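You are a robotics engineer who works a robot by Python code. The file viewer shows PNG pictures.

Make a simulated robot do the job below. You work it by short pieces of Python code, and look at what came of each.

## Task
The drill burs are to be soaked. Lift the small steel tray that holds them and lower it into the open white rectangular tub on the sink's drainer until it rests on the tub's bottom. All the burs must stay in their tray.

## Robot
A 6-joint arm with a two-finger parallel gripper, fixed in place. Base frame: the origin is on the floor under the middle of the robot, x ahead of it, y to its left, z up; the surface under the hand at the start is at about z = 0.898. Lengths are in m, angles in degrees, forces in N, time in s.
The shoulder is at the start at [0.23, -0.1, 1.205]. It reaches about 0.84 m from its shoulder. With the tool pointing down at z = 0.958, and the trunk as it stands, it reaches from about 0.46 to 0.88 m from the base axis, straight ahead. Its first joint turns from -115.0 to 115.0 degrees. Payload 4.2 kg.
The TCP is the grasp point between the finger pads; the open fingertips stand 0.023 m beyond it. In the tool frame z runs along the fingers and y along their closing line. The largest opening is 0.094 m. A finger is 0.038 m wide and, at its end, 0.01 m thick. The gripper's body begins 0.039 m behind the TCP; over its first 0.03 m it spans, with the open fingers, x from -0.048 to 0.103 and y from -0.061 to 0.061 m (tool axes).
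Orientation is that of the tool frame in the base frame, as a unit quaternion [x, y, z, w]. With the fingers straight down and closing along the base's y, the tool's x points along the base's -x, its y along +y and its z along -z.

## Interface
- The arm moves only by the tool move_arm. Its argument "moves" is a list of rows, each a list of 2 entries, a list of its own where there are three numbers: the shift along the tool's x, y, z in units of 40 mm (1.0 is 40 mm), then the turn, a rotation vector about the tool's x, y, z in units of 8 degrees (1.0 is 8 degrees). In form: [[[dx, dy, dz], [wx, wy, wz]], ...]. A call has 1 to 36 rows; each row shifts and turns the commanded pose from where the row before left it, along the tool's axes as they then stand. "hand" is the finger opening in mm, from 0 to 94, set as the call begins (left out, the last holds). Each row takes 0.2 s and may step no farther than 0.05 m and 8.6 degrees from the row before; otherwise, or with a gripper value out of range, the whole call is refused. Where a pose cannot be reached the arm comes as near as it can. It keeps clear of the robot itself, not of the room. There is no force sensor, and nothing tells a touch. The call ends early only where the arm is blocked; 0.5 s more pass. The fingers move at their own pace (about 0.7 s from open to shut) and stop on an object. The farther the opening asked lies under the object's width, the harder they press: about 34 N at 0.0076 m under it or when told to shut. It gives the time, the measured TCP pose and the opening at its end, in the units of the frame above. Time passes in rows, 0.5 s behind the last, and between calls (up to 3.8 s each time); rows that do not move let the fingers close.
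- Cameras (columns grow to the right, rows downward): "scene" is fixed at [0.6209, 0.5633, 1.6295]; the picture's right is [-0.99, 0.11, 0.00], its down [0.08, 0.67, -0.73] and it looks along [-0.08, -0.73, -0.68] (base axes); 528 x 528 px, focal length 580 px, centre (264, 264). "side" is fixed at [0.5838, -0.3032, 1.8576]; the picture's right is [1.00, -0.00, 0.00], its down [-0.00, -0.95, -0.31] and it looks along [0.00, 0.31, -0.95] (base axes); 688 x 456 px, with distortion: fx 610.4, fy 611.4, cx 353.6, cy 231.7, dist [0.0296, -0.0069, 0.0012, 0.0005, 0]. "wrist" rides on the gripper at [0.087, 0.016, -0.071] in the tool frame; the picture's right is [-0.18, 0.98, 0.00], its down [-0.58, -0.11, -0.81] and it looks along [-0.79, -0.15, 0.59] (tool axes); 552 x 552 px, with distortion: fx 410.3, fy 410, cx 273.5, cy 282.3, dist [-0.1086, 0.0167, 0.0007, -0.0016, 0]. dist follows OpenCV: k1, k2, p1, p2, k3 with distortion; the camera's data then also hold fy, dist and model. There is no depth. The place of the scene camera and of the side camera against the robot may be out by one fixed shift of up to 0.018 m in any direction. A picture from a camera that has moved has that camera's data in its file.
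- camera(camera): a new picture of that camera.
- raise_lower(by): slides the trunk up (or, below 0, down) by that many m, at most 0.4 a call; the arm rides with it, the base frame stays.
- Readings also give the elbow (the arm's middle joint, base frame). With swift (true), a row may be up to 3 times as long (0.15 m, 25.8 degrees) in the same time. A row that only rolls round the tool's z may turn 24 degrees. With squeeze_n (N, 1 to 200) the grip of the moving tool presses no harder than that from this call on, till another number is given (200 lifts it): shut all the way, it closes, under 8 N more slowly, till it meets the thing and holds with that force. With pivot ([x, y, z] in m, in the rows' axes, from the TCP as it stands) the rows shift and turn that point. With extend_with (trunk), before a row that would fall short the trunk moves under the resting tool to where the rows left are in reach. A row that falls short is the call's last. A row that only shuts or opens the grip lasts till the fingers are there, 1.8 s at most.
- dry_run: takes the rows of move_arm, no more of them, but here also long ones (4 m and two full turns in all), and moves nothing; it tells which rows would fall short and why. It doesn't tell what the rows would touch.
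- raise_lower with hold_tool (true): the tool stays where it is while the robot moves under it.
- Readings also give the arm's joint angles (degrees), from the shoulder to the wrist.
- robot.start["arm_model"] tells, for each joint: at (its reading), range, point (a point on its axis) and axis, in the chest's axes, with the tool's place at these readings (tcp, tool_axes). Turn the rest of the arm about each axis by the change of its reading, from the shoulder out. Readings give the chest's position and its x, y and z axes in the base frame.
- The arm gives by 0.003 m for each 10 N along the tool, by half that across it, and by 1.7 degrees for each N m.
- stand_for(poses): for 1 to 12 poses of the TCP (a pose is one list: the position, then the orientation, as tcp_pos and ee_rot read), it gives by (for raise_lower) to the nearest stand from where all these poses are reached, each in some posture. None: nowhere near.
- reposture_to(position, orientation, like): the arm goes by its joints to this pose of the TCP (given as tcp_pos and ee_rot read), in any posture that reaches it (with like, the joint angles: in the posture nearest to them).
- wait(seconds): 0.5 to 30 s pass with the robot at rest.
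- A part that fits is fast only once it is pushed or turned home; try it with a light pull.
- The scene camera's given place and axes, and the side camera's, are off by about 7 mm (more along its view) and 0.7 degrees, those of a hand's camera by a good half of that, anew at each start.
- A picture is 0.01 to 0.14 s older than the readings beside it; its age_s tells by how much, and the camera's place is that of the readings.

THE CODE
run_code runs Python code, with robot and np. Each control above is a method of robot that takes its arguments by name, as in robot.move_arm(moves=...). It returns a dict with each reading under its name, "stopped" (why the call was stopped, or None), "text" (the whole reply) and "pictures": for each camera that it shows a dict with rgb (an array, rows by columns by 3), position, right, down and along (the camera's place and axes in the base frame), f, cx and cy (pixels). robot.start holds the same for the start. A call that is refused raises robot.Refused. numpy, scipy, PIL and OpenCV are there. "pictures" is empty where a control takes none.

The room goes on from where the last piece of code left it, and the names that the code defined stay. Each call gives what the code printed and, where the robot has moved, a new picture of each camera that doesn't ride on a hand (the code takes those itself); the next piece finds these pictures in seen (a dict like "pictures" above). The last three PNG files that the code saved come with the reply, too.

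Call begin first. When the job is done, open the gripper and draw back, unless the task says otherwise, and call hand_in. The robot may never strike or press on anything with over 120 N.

Request:
begin()

```text
The code runs in /workdir/runs/start0.
t: 0.0
tcp_pos: [0.4953, 0.0846, 1.2319]
ee_rot: [-0.001, 1.0, -0.001, 0.0]
gripper_width: 0.0942
joint angles: [-34.9, 1.8, 0.0, 122.8, 0.0, 55.4, 34.9]
elbow: [0.2671, -0.0704, 1.5535]
trunk travel left (down, up): [-0.8, 0.19]
chest position: [0.2308, 0.0001, 1.2039]
chest axes: [[1.0, -0.0002, 0.0], [0.0002, 1.0, 0.0], [0.0, 0.0, 1.0]]
at 0 s; pictures: scene, side
```

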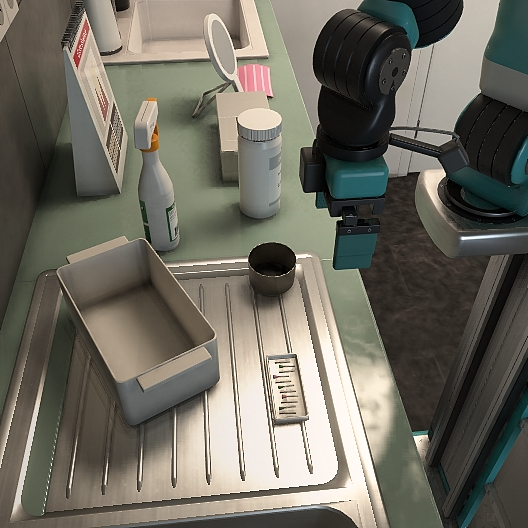

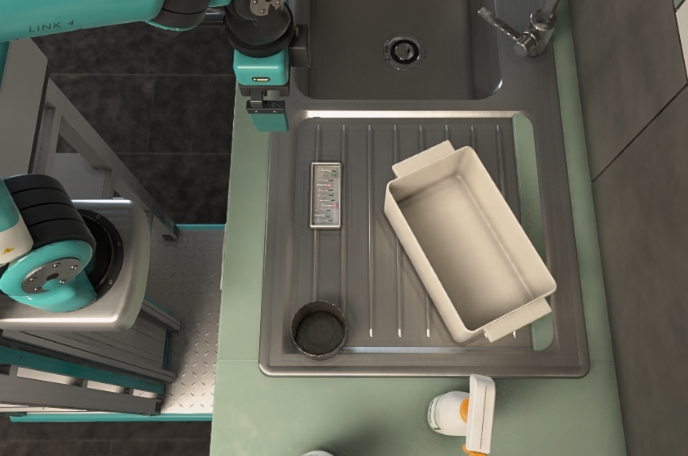

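```python
import numpy as np, cv2
from PIL import Image
s=robot.start
print(s.keys())
print(s['text'])
print(s['arm_model'])
for k,p in s['pictures'].items():
    print(k,{a:b for a,b in p.items() if a!='rgb'})
def crop(p,box,sc,name):
    im=Image.fromarray(p['rgb']).crop(box)
    im=im.resize((im.width*sc,im.height*sc),Image.BICUBIC); im.save(name)
crop(s['pictures']['scene'],(240,330,340,440),8,'a.png')
crop(s['pictures']['side'],(285,145,370,245),8,'b.png')
w=robot.camera(camera='wrist')
print(w.keys()); print(w['text'])
p=w['pictures']['wrist'];print({a:b for a,b in p.items() if a!='rgb'})
Image.fromarray(p['rgb']).save('c.png')
```

```text
dict_keys(['stopped', 'text', 't', 'tcp_pos', 'ee_rot', 'gripper_width', 'joint angles', 'elbow', 'trunk travel left (down, up)', 'chest position', 'chest axes', 'pictures', 'arm_model'])
t: 0.0
tcp_pos: [0.4953, 0.0846, 1.2319]
ee_rot: [-0.001, 1.0, -0.001, 0.0]
gripper_width: 0.0942
joint angles: [-34.9, 1.8, 0.0, 122.8, 0.0, 55.4, 34.9]
elbow: [0.2671, -0.0704, 1.5535]
trunk travel left (down, up): [-0.8, 0.19]
chest position: [0.2308, 0.0001, 1.2039]
chest axes: [[1.0, -0.0002, 0.0], [0.0002, 1.0, 0.0], [0.0, 0.0, 1.0]]
{'at': [-34.93, 1.8, 0.0, 122.78, 0.0, 55.41, 34.94], 'range': [[-112.0, 112.0], [-18.0, 155.0], [0.0, 0.0], [2.0, 147.0], [-84.0, 84.0], [-115.0, 115.0], [-172.0, 172.0]], 'point': [[0.0, -0.1, -0.0999], [-0.0001, -0.1, 0.0001], [0.0026, -0.0981, 0.105], [0.0389, -0.0728, 0.3486], [0.2139, 0.0495, 0.2457], [0.2652, 0.0853, 0.2025], [0.2652, 0.0853, 0.1325]], 'axis': [[0.0, 0.0, -1.0], [-0.5726, 0.8199, -0.0001], [0.0, 0.0, 0.0], [-0.5726, 0.8199, -0.0001], [-0.4653, -0.325, -0.8233], [-0.5726, 0.8198, 0.0], [0.0001, 0.0, -1.0]], 'slides': [False, False, False, False, False, False, False], 'tcp': [0.2652, 0.0853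, 0.0255], 'tool_axes': [[-1.0, 0.0001, -0.0001], [0.0001, 1.0, 0.0], [0.0001, 0.0, -1.0]]}
scene {'position': array([0.6209, 0.5633, 1.6295]), 'right': array([-0.9938,  0.1111,  0.    ]), 'down': array([ 0.0753,  0.6739, -0.735 ]), 'along': array([-0.0817, -0.7304, -0.6781]), 'f': 580.4, 'cx': 264.0, 'cy': 264.0, 'age_s': 0.038}
wrist {'position': array([0.4095, 0.1014, 1.3022]), 'right': array([ 1.852e-01,  9.826e-01, -4.000e-04]), 'down': array([ 0.5812, -0.1093,  0.8065]), 'along': array([ 0.7924, -0.1497, -0.5913]), 'f': 410.3, 'cx': 273.5, 'cy': 282.3, 'fy': 410.0, 'dist': array([-0.1086,  0.0167,  0.0007, -0.0016,  0.    ]), 'model': 'radial', 'age_s': 0.039}
side {'position': array([ 0.5838, -0.3032,  1.8576]), 'right': array([ 1.    , -0.0046,  0.    ]), 'down': array([-0.0044, -0.9499, -0.3124]), 'along': array([ 0.0015,  0.3124, -0.95  ]), 'f': 610.4, 'cx': 353.6, 'cy': 231.7, 'fy': 611.4, 'dist': array([ 0.0296, -0.0069,  0.0012,  0.0005,  0.    ]), 'model': 'radial', 'age_s': 0.037}
dict_keys(['stopped', 'text', 'taken', 'pictures'])
taken
{'position': array([0.4095, 0.1014, 1.3022]), 'right': array([ 1.852e-01,  9.826e-01, -4.000e-04]), 'down': array([ 0.5812, -0.1093,  0.8065]), 'along': array([ 0.7924, -0.1497, -0.5913]), 'f': 410.3, 'cx': 273.5, 'cy': 282.3, 'fy': 410.0, 'dist': array([-0.1086,  0.0167,  0.0007, -0.0016,  0.    ]), 'model': 'radial', 'age_s': 0.039}
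at 0 s; pictures: a.png, b.png, c.png
```

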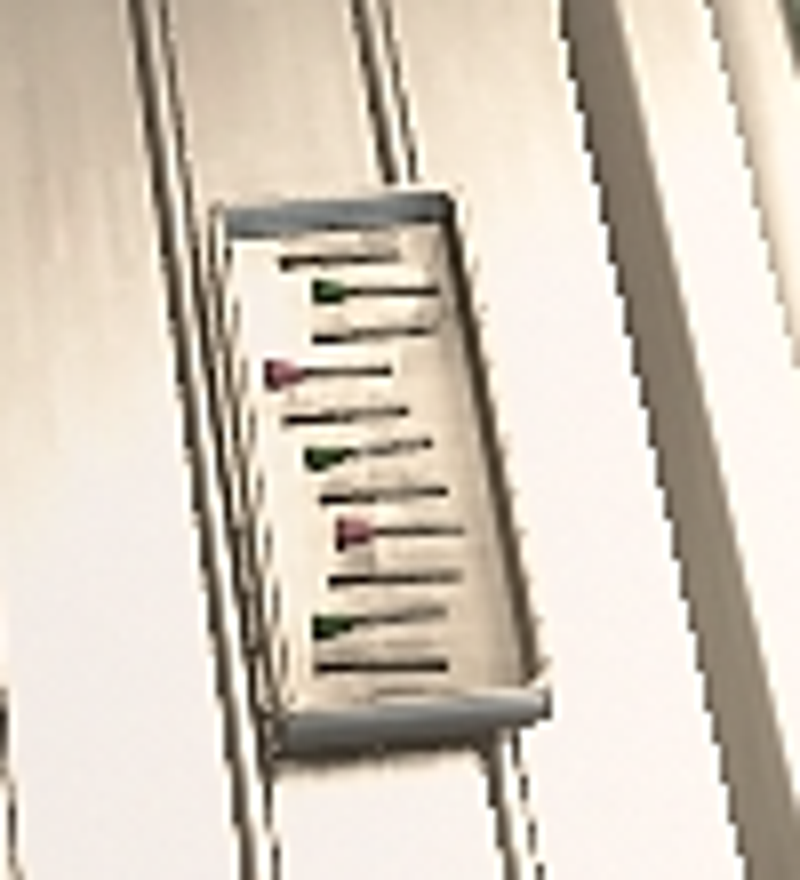

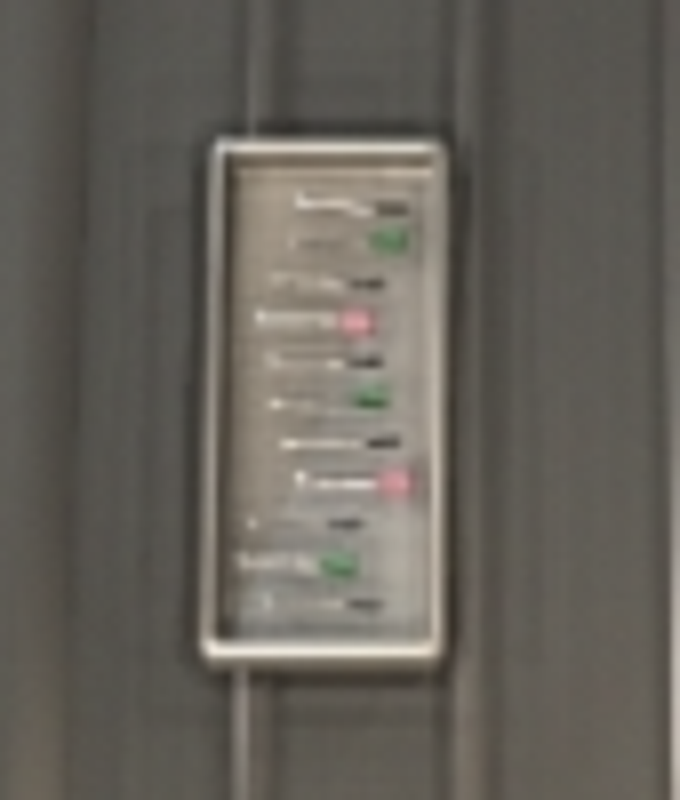

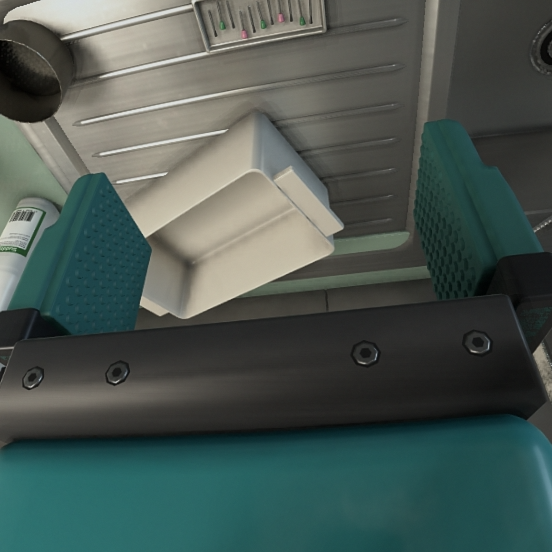

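```python
from scipy.spatial.transform import Rotation as R
def ray(p,u,v):
    K=np.array([[p['f'],0,p['cx']],[0,p.get('fy',p['f']),p['cy']],[0,0,1.]])
    d=np.array(p.get('dist',np.zeros(5)),float)
    x,y=cv2.undistortPointsIter(np.array([[[u,v]]],float),K,d,None,None,(3,100,1e-9))[0,0]
    r=x*np.array(p['right'])+y*np.array(p['down'])+np.array(p['along'])
    return np.array(p['position']),r/np.linalg.norm(r)
def onz(p,u,v,z):
    o,r=ray(p,u,v); return o+r*(z-o[2])/r[2]
def tri(*obs):
    A=np.zeros((3,3));b=np.zeros(3);rs=[ray(*o) for o in obs]
    for o,r in rs:
        M=np.eye(3)-np.outer(r,r);A+=M;b+=M@o
    X=np.linalg.solve(A,b)
    return X,[round(float(np.linalg.norm(np.cross(X-o,r))),4) for o,r in rs]
def proj(p,X):
    X=np.atleast_2d(X)-p['position']
    c=np.stack([X@p['right'],X@p['down'],X@p['along']],1)
    K=np.array([[p['f'],0,p['cx']],[0,p.get('fy',p['f']),p['cy']],[0,0,1.]])
    return cv2.projectPoints(c,np.zeros(3),np.zeros(3),K,np.array(p.get('dist',np.zeros(5)),float))[0][:,0]
np.set_printoptions(precision=4,suppress=True)
S0=s['pictures']['scene'];D0=s['pictures']['side'];W0=p
f=lambda x,y,bx,by,sc:(bx+(x+.5)/sc-.5,by+(y+.5)/sc-.5)
for a,b in [((220,205),(440,655)),((452,192),(208,655)),((550,690),(218,145)),((275,718),(442,147))]:
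    print(tri((S0,*f(*a,240,330,8)),(D0,*f(*b,285,145,8))))
crop(S0,(40,220,240,440),4,'a.png')
crop(D0,(370,125,570,355),4,'b.png')
crop(W0,(100,0,380,330),3,'c.png')
```

```text
(array([0.5586, 0.0118, 0.9282]), [0.0041, 0.0041])
(array([0.513 , 0.0125, 0.9266]), [0.003, 0.003])
(array([0.5131, 0.1238, 0.9285]), [0.0032, 0.0032])
(array([0.5604, 0.1233, 0.9275]), [0.0025, 0.0025])
at 0 s; pictures: a.png, b.png, c.png
```

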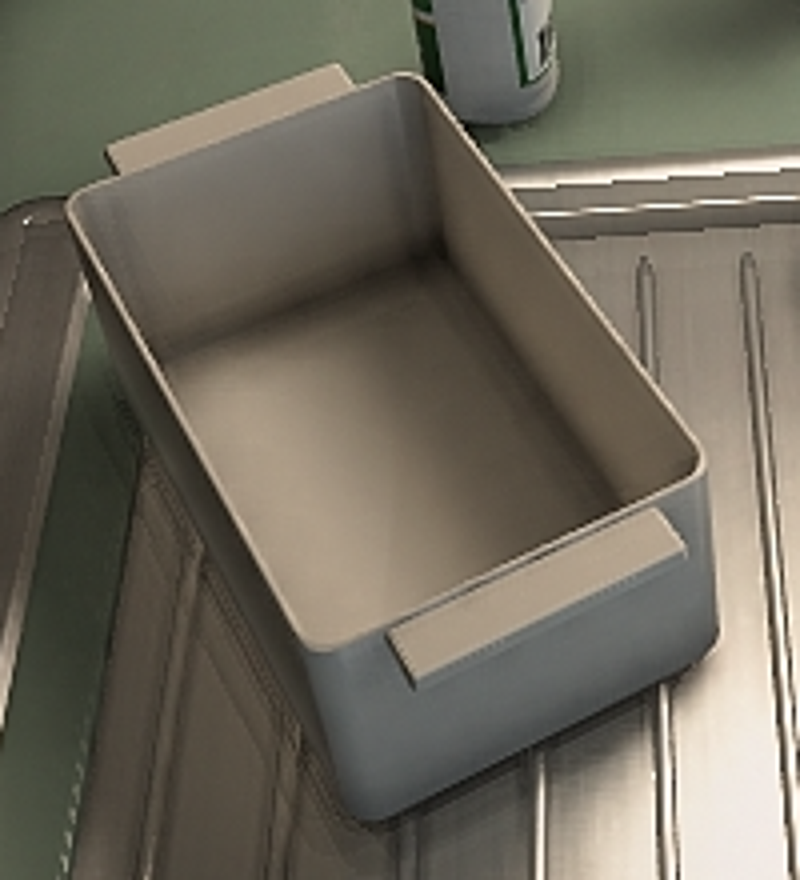

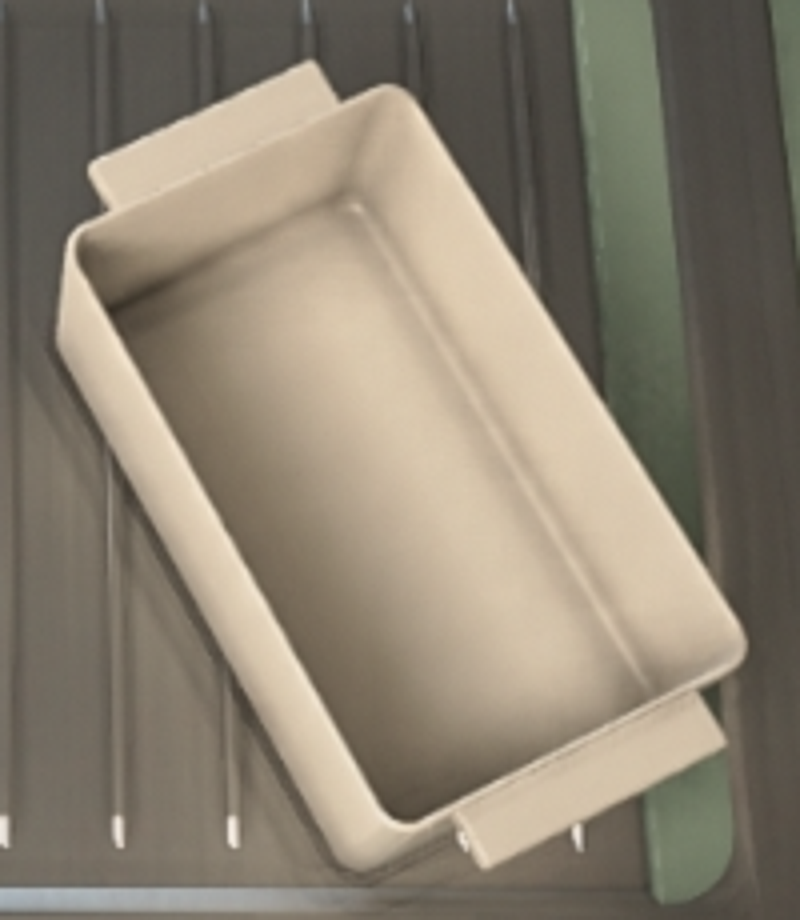

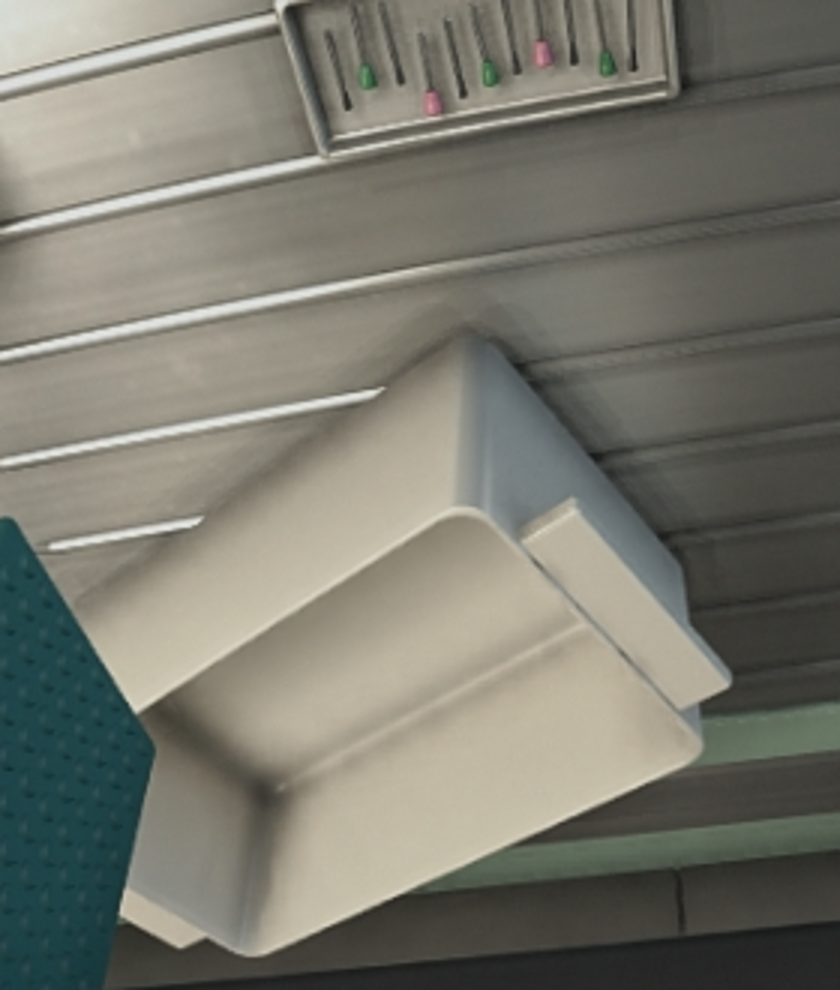

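```python
fs=lambda x,y:(S0,*f(x,y,40,220,4)); fd=lambda x,y:(D0,*f(x,y,370,125,4)); fw=lambda x,y:(W0,*f(x,y,100,0,3))
pts={'rim -x+y':[fs(704,468),fd(74,233),fw(468,510)],
'rim +x+y':[fs(316,650),fd(397,87),fw(699,757)],
'rim +x-y':[fs(69,203),fd(744,658),fw(250,955)],
'rim -x-y':[fs(412,74),fd(398,828)],
'hA':[fs(686,547),fd(88,166),fw(576,498)],
'hB':[fs(416,683),fd(314,60),fw(731,682)],
'hC':[fs(106,148),fd(726,742),fw(180,947)],
'hD':[fs(338,64),fd(484,868)],
'bot+x+y':[fd(352,205),fw(588,622)],
'bot+x-y':[fs(163,362),fd(648,688),fw(272,792)],
'out -x+y':[fs(718,645),fd(57,340),fw(475,332)],
}
for k,o in pts.items():
    print(k,tri(*o))
    if len(o)==3: print('     sd',tri(o[0],o[1])[0],'sw',tri(o[0],o[2])[0],'dw',tri(o[1],o[2])[0])
for a,b,c in [((220,205),(440,655),(327,152)),((275,718),(442,147),(676,95))]:
    o=[(S0,*f(*a,240,330,8)),(D0,*f(*b,285,145,8)),fw(*c)]
    print(tri(*o),'     sd',tri(o[0],o[1])[0],'sw',tri(o[0],o[2])[0],'dw',tri(o[1],o[2])[0])
```

```text
rim -x+y (array([0.6313, 0.0457, 1.0189]), [0.0026, 0.006, 0.0042])
     sd [0.6328 0.0469 1.023 ] sw [0.6286 0.0437 1.0173] dw [0.6341 0.0469 1.0138]
rim +x+y (array([0.7569, 0.1043, 1.0159]), [0.0014, 0.0055, 0.0047])
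     sd [0.7574 0.1063 1.021 ] sw [0.7565 0.1011 1.0121] dw [0.7591 0.1056 1.0128]
rim +x-y (array([ 0.8656, -0.1137,  1.0132]), [0.0054, 0.0037, 0.0062])
     sd [ 0.8651 -0.1135  1.0209] sw [ 0.8646 -0.1153  1.0118] dw [ 0.8696 -0.1121  1.0056]
rim -x-y (array([ 0.7389, -0.1727,  1.0239]), [0.0027, 0.0027])
hA (array([0.6381, 0.0754, 1.0131]), [0.0027, 0.0055, 0.0047])
     sd [0.6398 0.0761 1.018 ] sw [0.6356 0.0736 1.0116] dw [0.641  0.0776 1.0062]
hB (array([0.7259, 0.1178, 1.0112]), [0.0021, 0.0064, 0.0053])
     sd [0.7268 0.1197 1.0172] sw [0.7245 0.1146 1.0076] dw [0.729  0.1199 1.0063]
hC (array([ 0.8557, -0.1439,  1.0127]), [0.0061, 0.0044, 0.0071])
     sd [ 0.8552 -0.1432  1.0217] sw [ 0.8551 -0.1468  1.0103] dw [ 0.8597 -0.1425  1.0044]
hD (array([ 0.7687, -0.1858,  1.021 ]), [0.0017, 0.0017])
bot+x+y (array([0.7445, 0.0745, 0.9576]), [0.0123, 0.0123])
bot+x-y (array([ 0.8508, -0.1072,  0.9298]), [0.0058, 0.0083, 0.0064])
     sd [ 0.8509 -0.1066  0.938 ] sw [ 0.8451 -0.1068  0.9306] dw [ 0.8586 -0.1061  0.9193]
out -x+y (array([0.6319, 0.0435, 0.9167]), [0.0022, 0.0033, 0.0014])
     sd [0.6324 0.0436 0.9181] sw [0.6297 0.0437 0.9179] dw [0.6341 0.0441 0.9127]
(array([0.5583, 0.0128, 0.9271]), [0.004, 0.0046, 0.002])      sd [0.5586 0.0118 0.9282] sw [0.5549 0.0161 0.9334] dw [0.5615 0.0136 0.9192]
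(array([0.5602, 0.1214, 0.9268]), [0.0028, 0.0033, 0.003])      sd [0.5604 0.1233 0.9275] sw [0.5591 0.1197 0.9241] dw [0.5611 0.1202 0.9292]
at 0 s; pictures: none, as the robot has not moved
```

```python
cur=dict(s)
def Rdown(yaw,tilt=0):
    a=np.radians(yaw); x=np.array([np.cos(a),np.sin(a),0]); z=np.array([0,0,-1.]); y=np.cross(z,x)
    return R.from_matrix(np.stack([x,y,z],1))*R.from_rotvec([0,np.radians(tilt),0])
def rows_to(P,Rt,step=0.03,astep=6,ease=True,p0=None,R0=None):
    p0=np.array(cur['tcp_pos']) if p0 is None else p0
    R0=R.from_quat(cur['ee_rot']) if R0 is None else R0
    P=np.array(P,float); rv=(R0.inv()*Rt).as_rotvec()
    k=1.571 if ease else 1
    n=int(max(1,np.ceil(k*np.linalg.norm(P-p0)/step),np.ceil(k*np.degrees(np.linalg.norm(rv))/astep)))
    ts=np.linspace(0,1,n+1)
    if ease: ts=(1-np.cos(np.pi*ts))/2
    rows=[]
    for a,b in zip(ts[:-1],ts[1:]):
        Ra=R0*R.from_rotvec(rv*a)
        rows.append([(Ra.inv().apply((P-p0)*(b-a))/0.04).tolist(),(np.degrees(rv*(b-a))/8).tolist()])
    return rows
def show(r):
    Rm=R.from_quat(r['ee_rot']).as_matrix()
    print('t',r['t'],'tcp',r['tcp_pos'],'yaw %.2f'%np.degrees(np.arctan2(Rm[1,0],Rm[0,0])),'z',Rm[:,2],'w',r['gripper_width'],'J',r['joint angles'],'chest z',r['chest position'][2],'stopped',r['stopped'])
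def go(P,Rt,step=0.03,astep=6,ease=True,**kw):
    global cur
    rows=rows_to(P,Rt,step,astep,ease)
    assert len(rows)<=36,len(rows)
    r=robot.move_arm(moves=rows,**kw); cur=r; show(r); return r
shots=[]
def snap(name=None,cam='wrist'):
    p=robot.camera(camera=cam)['pictures'][cam]
    p['tcp']=np.array(cur['tcp_pos']);p['q']=np.array(cur['ee_rot']);p['w']=cur['gripper_width']
    if cam=='wrist': shots.append(p); print('shot',len(shots)-1)
    if name: Image.fromarray(p['rgb']).resize((p['rgb'].shape[1]*2,p['rgb'].shape[0]*2),Image.BICUBIC).save(name)
    return p
W0['tcp']=np.array(s['tcp_pos']);W0['q']=np.array(s['ee_rot']);shots.append(W0)
print(robot.dry_run(moves=rows_to([0.537,0.0,1.15],Rdown(90)))['text'])
go([0.537,0.0,1.15],Rdown(90))
snap('a.png')
```

```text
every row is in reach
t 5.1 tcp [0.5363, -0.0001, 1.1486] yaw 89.84 z [-0.0028  0.0028 -1.    ] w 0.0942 J [-18.0, 10.3, 0.0, 130.6, -0.3, 39.2, 108.4] chest z 1.2039 stopped None
shot 1
at 5 s; pictures: scene, side, a.png
```

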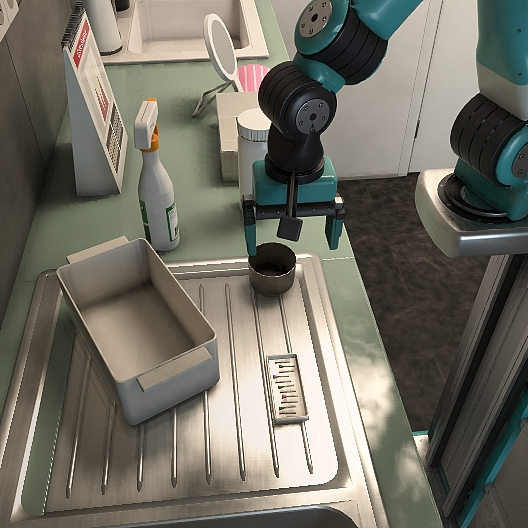

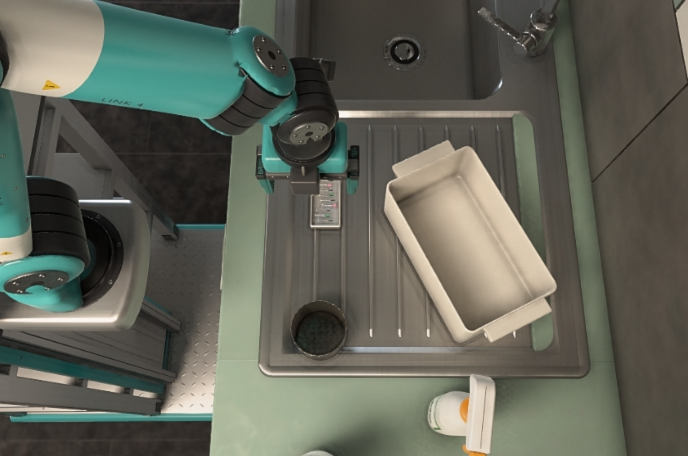

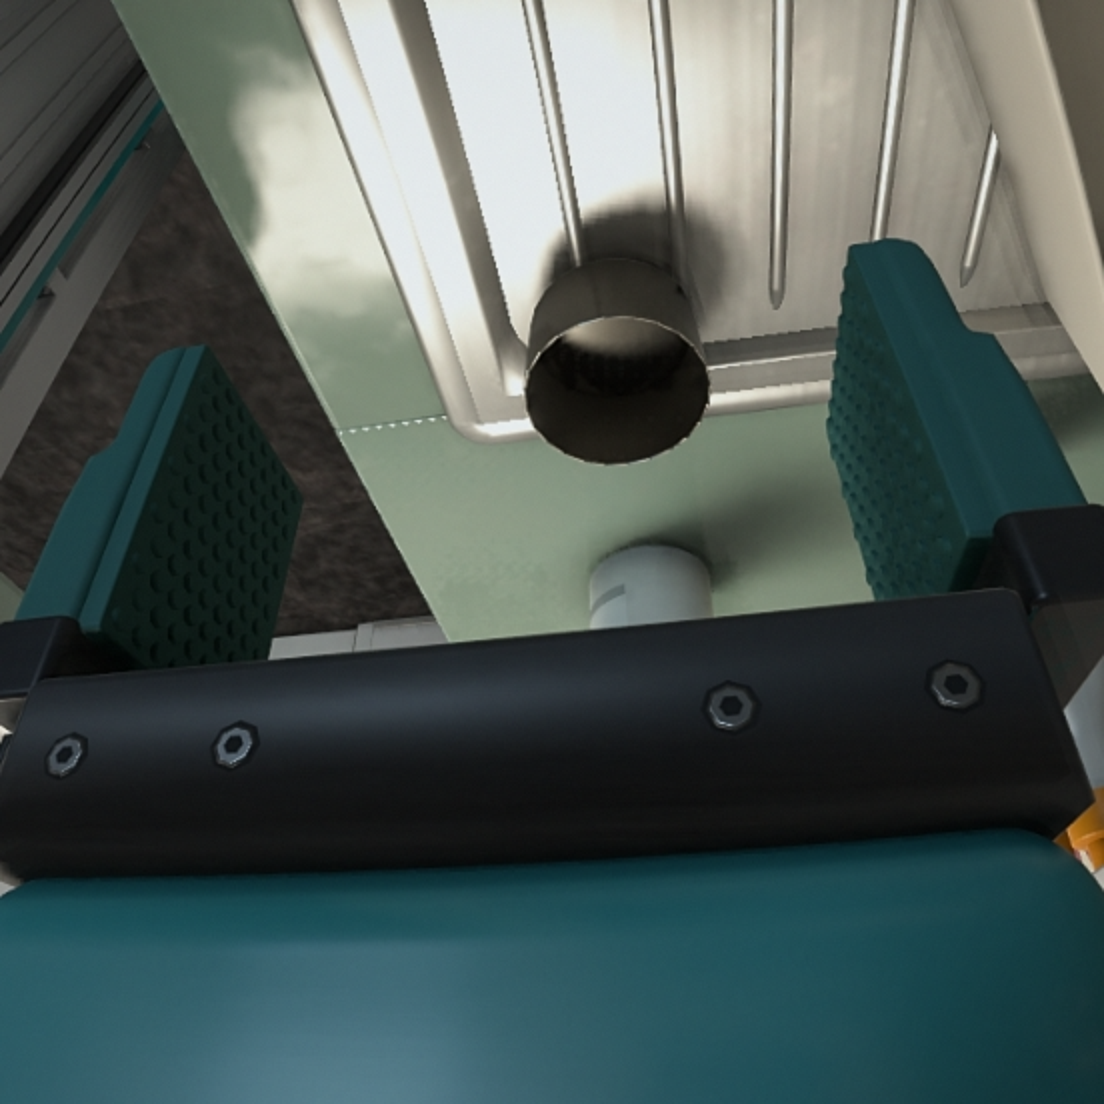

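```python
go([0.537,0.11,1.04],Rdown(90)); snap('a.png')
go([0.54,0.08,0.99],Rdown(90)); snap('b.png')
go([0.50,0.067,1.03],Rdown(180)); snap('c.png')
```

```text
t 7.4 tcp [0.538, 0.111, 1.0384] yaw 89.92 z [-0.0028  0.0057 -1.    ] w 0.0942 J [-34.1, 31.4, 0.0, 124.6, -0.2, 24.0, 124.4] chest z 1.2039 stopped None
shot 2
t 8.7 tcp [0.539, 0.079, 0.9906] yaw 89.84 z [ 0.0085 -0.0057 -0.9999] w 0.0942 J [-30.4, 37.9, 0.0, 127.6, 0.5, 14.4, 120.3] chest z 1.2039 stopped None
shot 3
t 13.7 tcp [0.5016, 0.0666, 1.0302] yaw -179.66 z [ 0.  0. -1.] w 0.0942 J [-31.7, 28.3, 0.0, 135.8, 0.1, 16.0, 31.4] chest z 1.2039 stopped None
shot 4
at 14 s; pictures: scene, side, a.png, b.png, c.png
```

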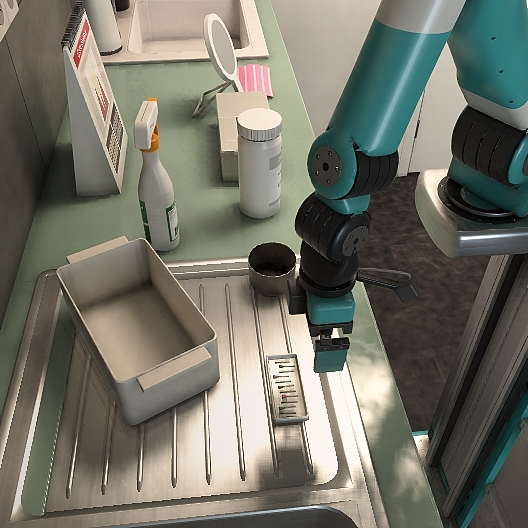

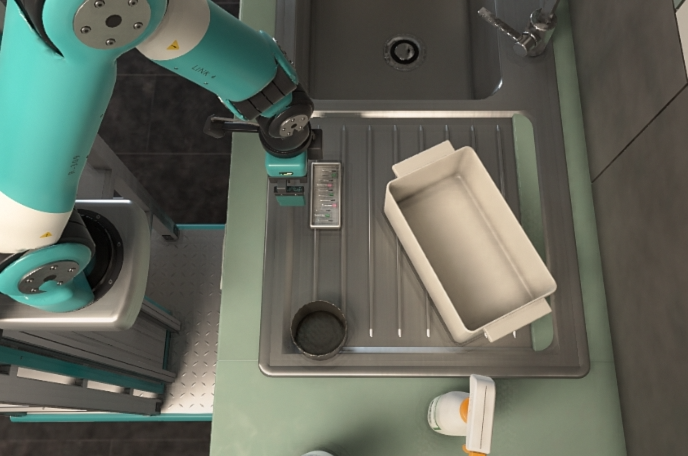

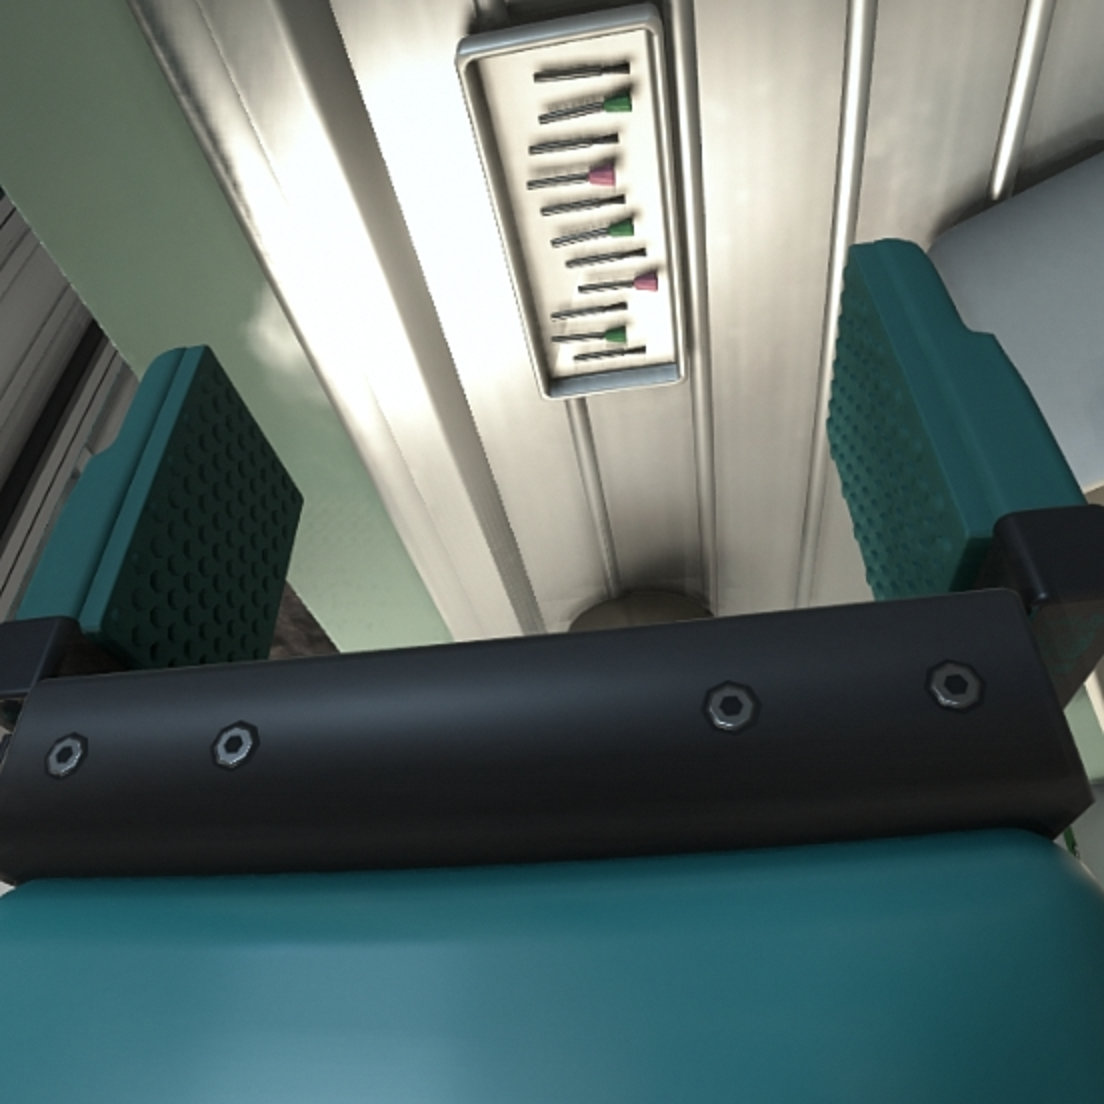

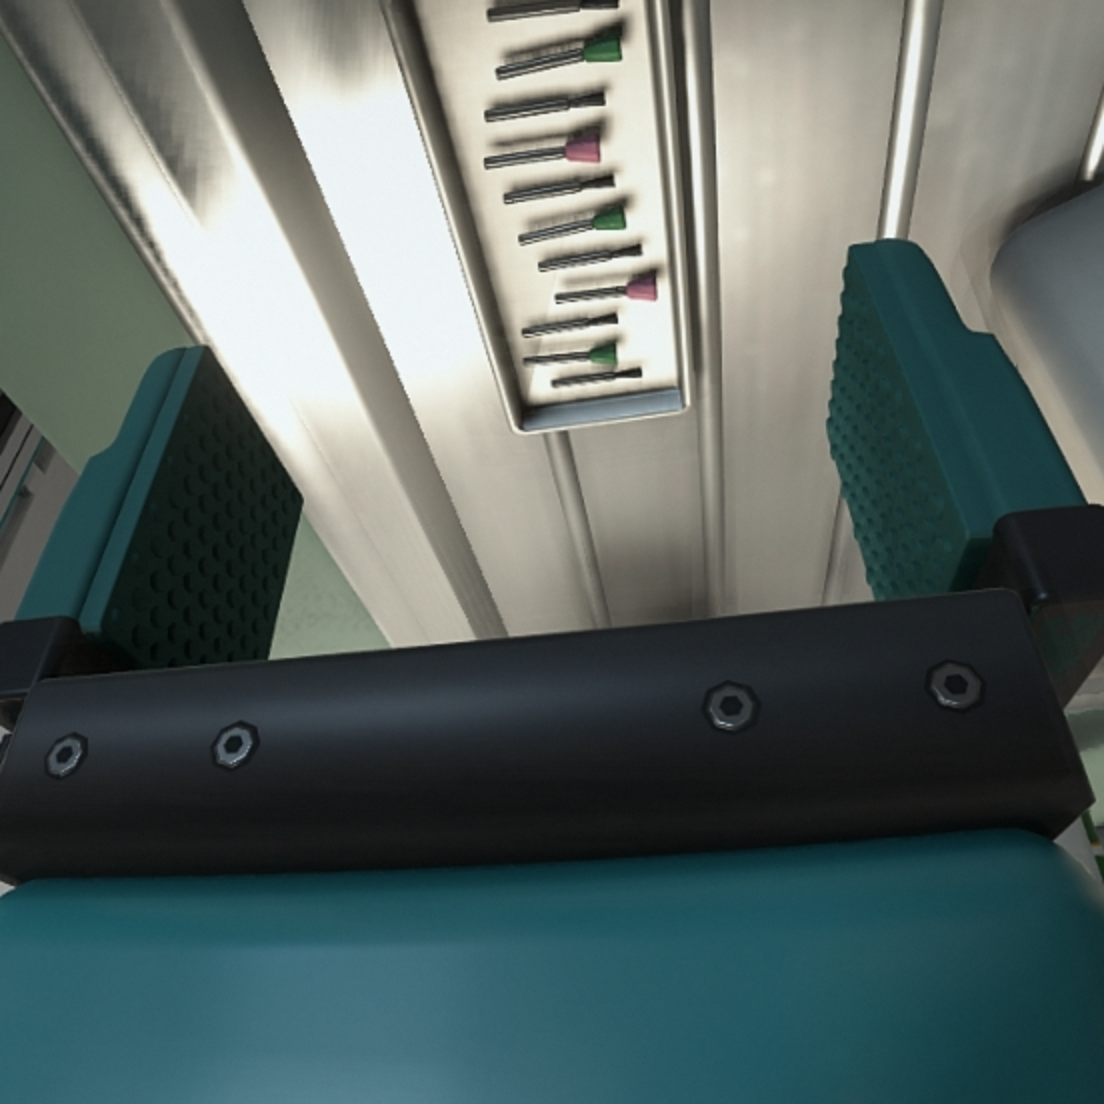

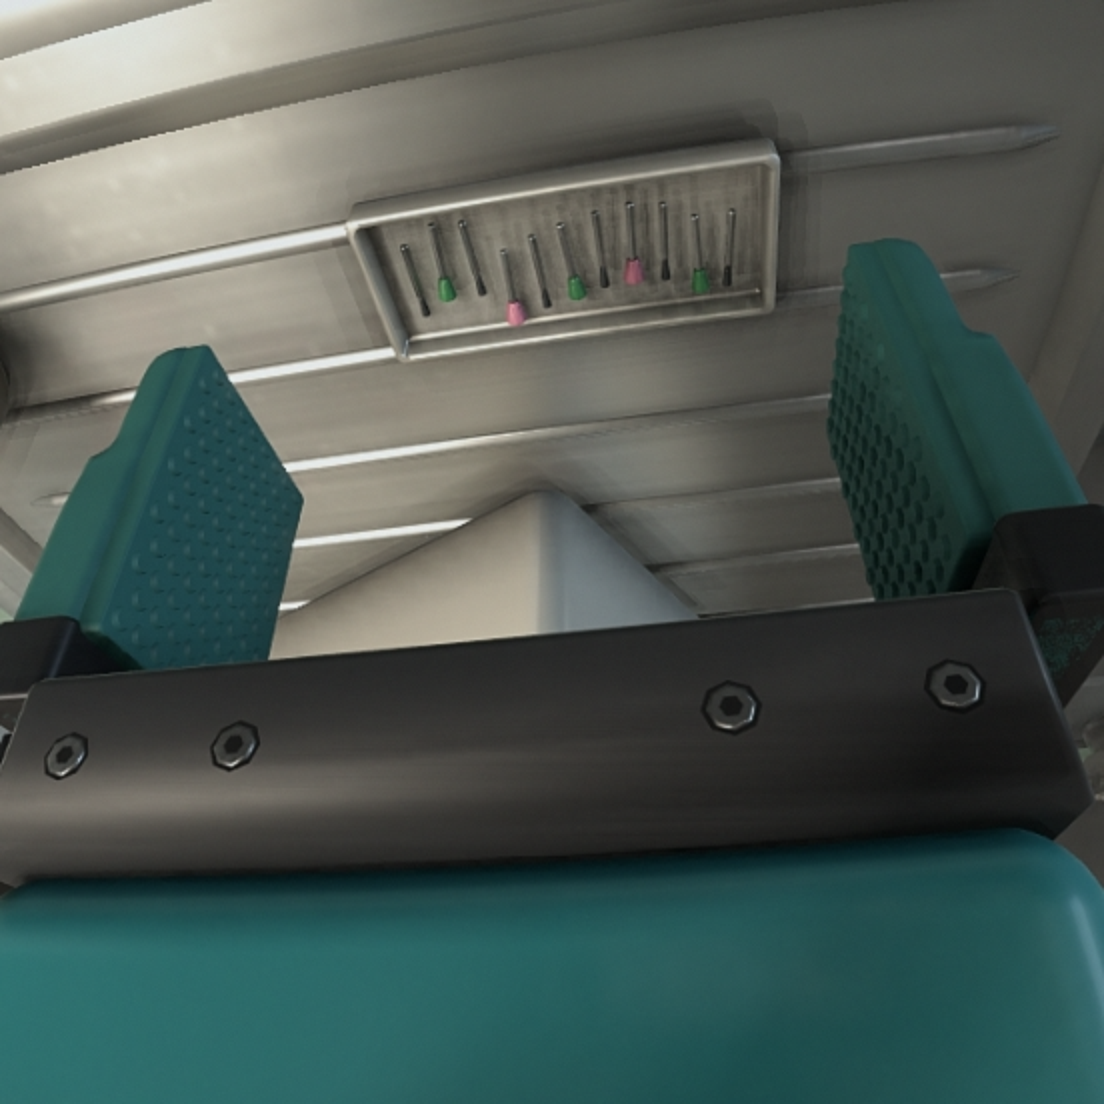

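```python
go([0.53,0.02,1.06],Rdown(-135))
go([0.537,0.0,1.05],Rdown(-90)); snap('a.png')
go([0.56,0.02,1.16],Rdown(-135))
go([0.60,-0.10,1.20],Rdown(-155)); snap('b.png')
go([0.66,0.05,1.20],Rdown(160)); 
go([0.69,0.085,1.20],Rdown(116)); snap('c.png')
```

```text
t 16.4 tcp [0.5299, 0.0187, 1.0602] yaw -135.23 z [-0.0048 -0.0041 -1.    ] w 0.0942 J [-21.8, 23.5, 0.0, 134.3, 0.0, 22.5, -22.9] chest z 1.2039 stopped None
t 19.2 tcp [0.5361, 0.0014, 1.0498] yaw -90.00 z [ 0.0028  0.0057 -1.    ] w 0.0942 J [-18.0, 25.1, 0.0, 134.8, -0.2, 19.9, -71.9] chest z 1.2039 stopped None
shot 5
t 22.0 tcp [0.5597, 0.0213, 1.1592] yaw -134.82 z [-0.0029 -0.0034 -1.    ] w 0.0942 J [-20.2, 12.8, 0.0, 123.8, 0.2, 43.5, -25.1] chest z 1.2039 stopped None
t 24.0 tcp [0.6008, -0.1012, 1.2003] yaw -155.18 z [-0.0004  0.002  -1.    ] w 0.0942 J [0.2, 11.4, 0.0, 116.8, -0.1, 51.9, -25.0] chest z 1.2039 stopped None
shot 6
t 26.7 tcp [0.6616, 0.0506, 1.2007] yaw 160.19 z [-0.0043 -0.0013 -1.    ] w 0.0942 J [-19.3, 23.7, 0.0, 98.3, 0.2, 58.2, 39.0] chest z 1.2039 stopped None
t 29.5 tcp [0.6885, 0.0849, 1.201] yaw 116.09 z [ 0.0028  0.0006 -1.    ] w 0.0942 J [-22.1, 29.4, 0.0, 88.9, 0.3, 61.7, 85.7] chest z 1.2039 stopped None
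shot 7
at 30 s; pictures: scene, side, a.png, b.png, c.png
```

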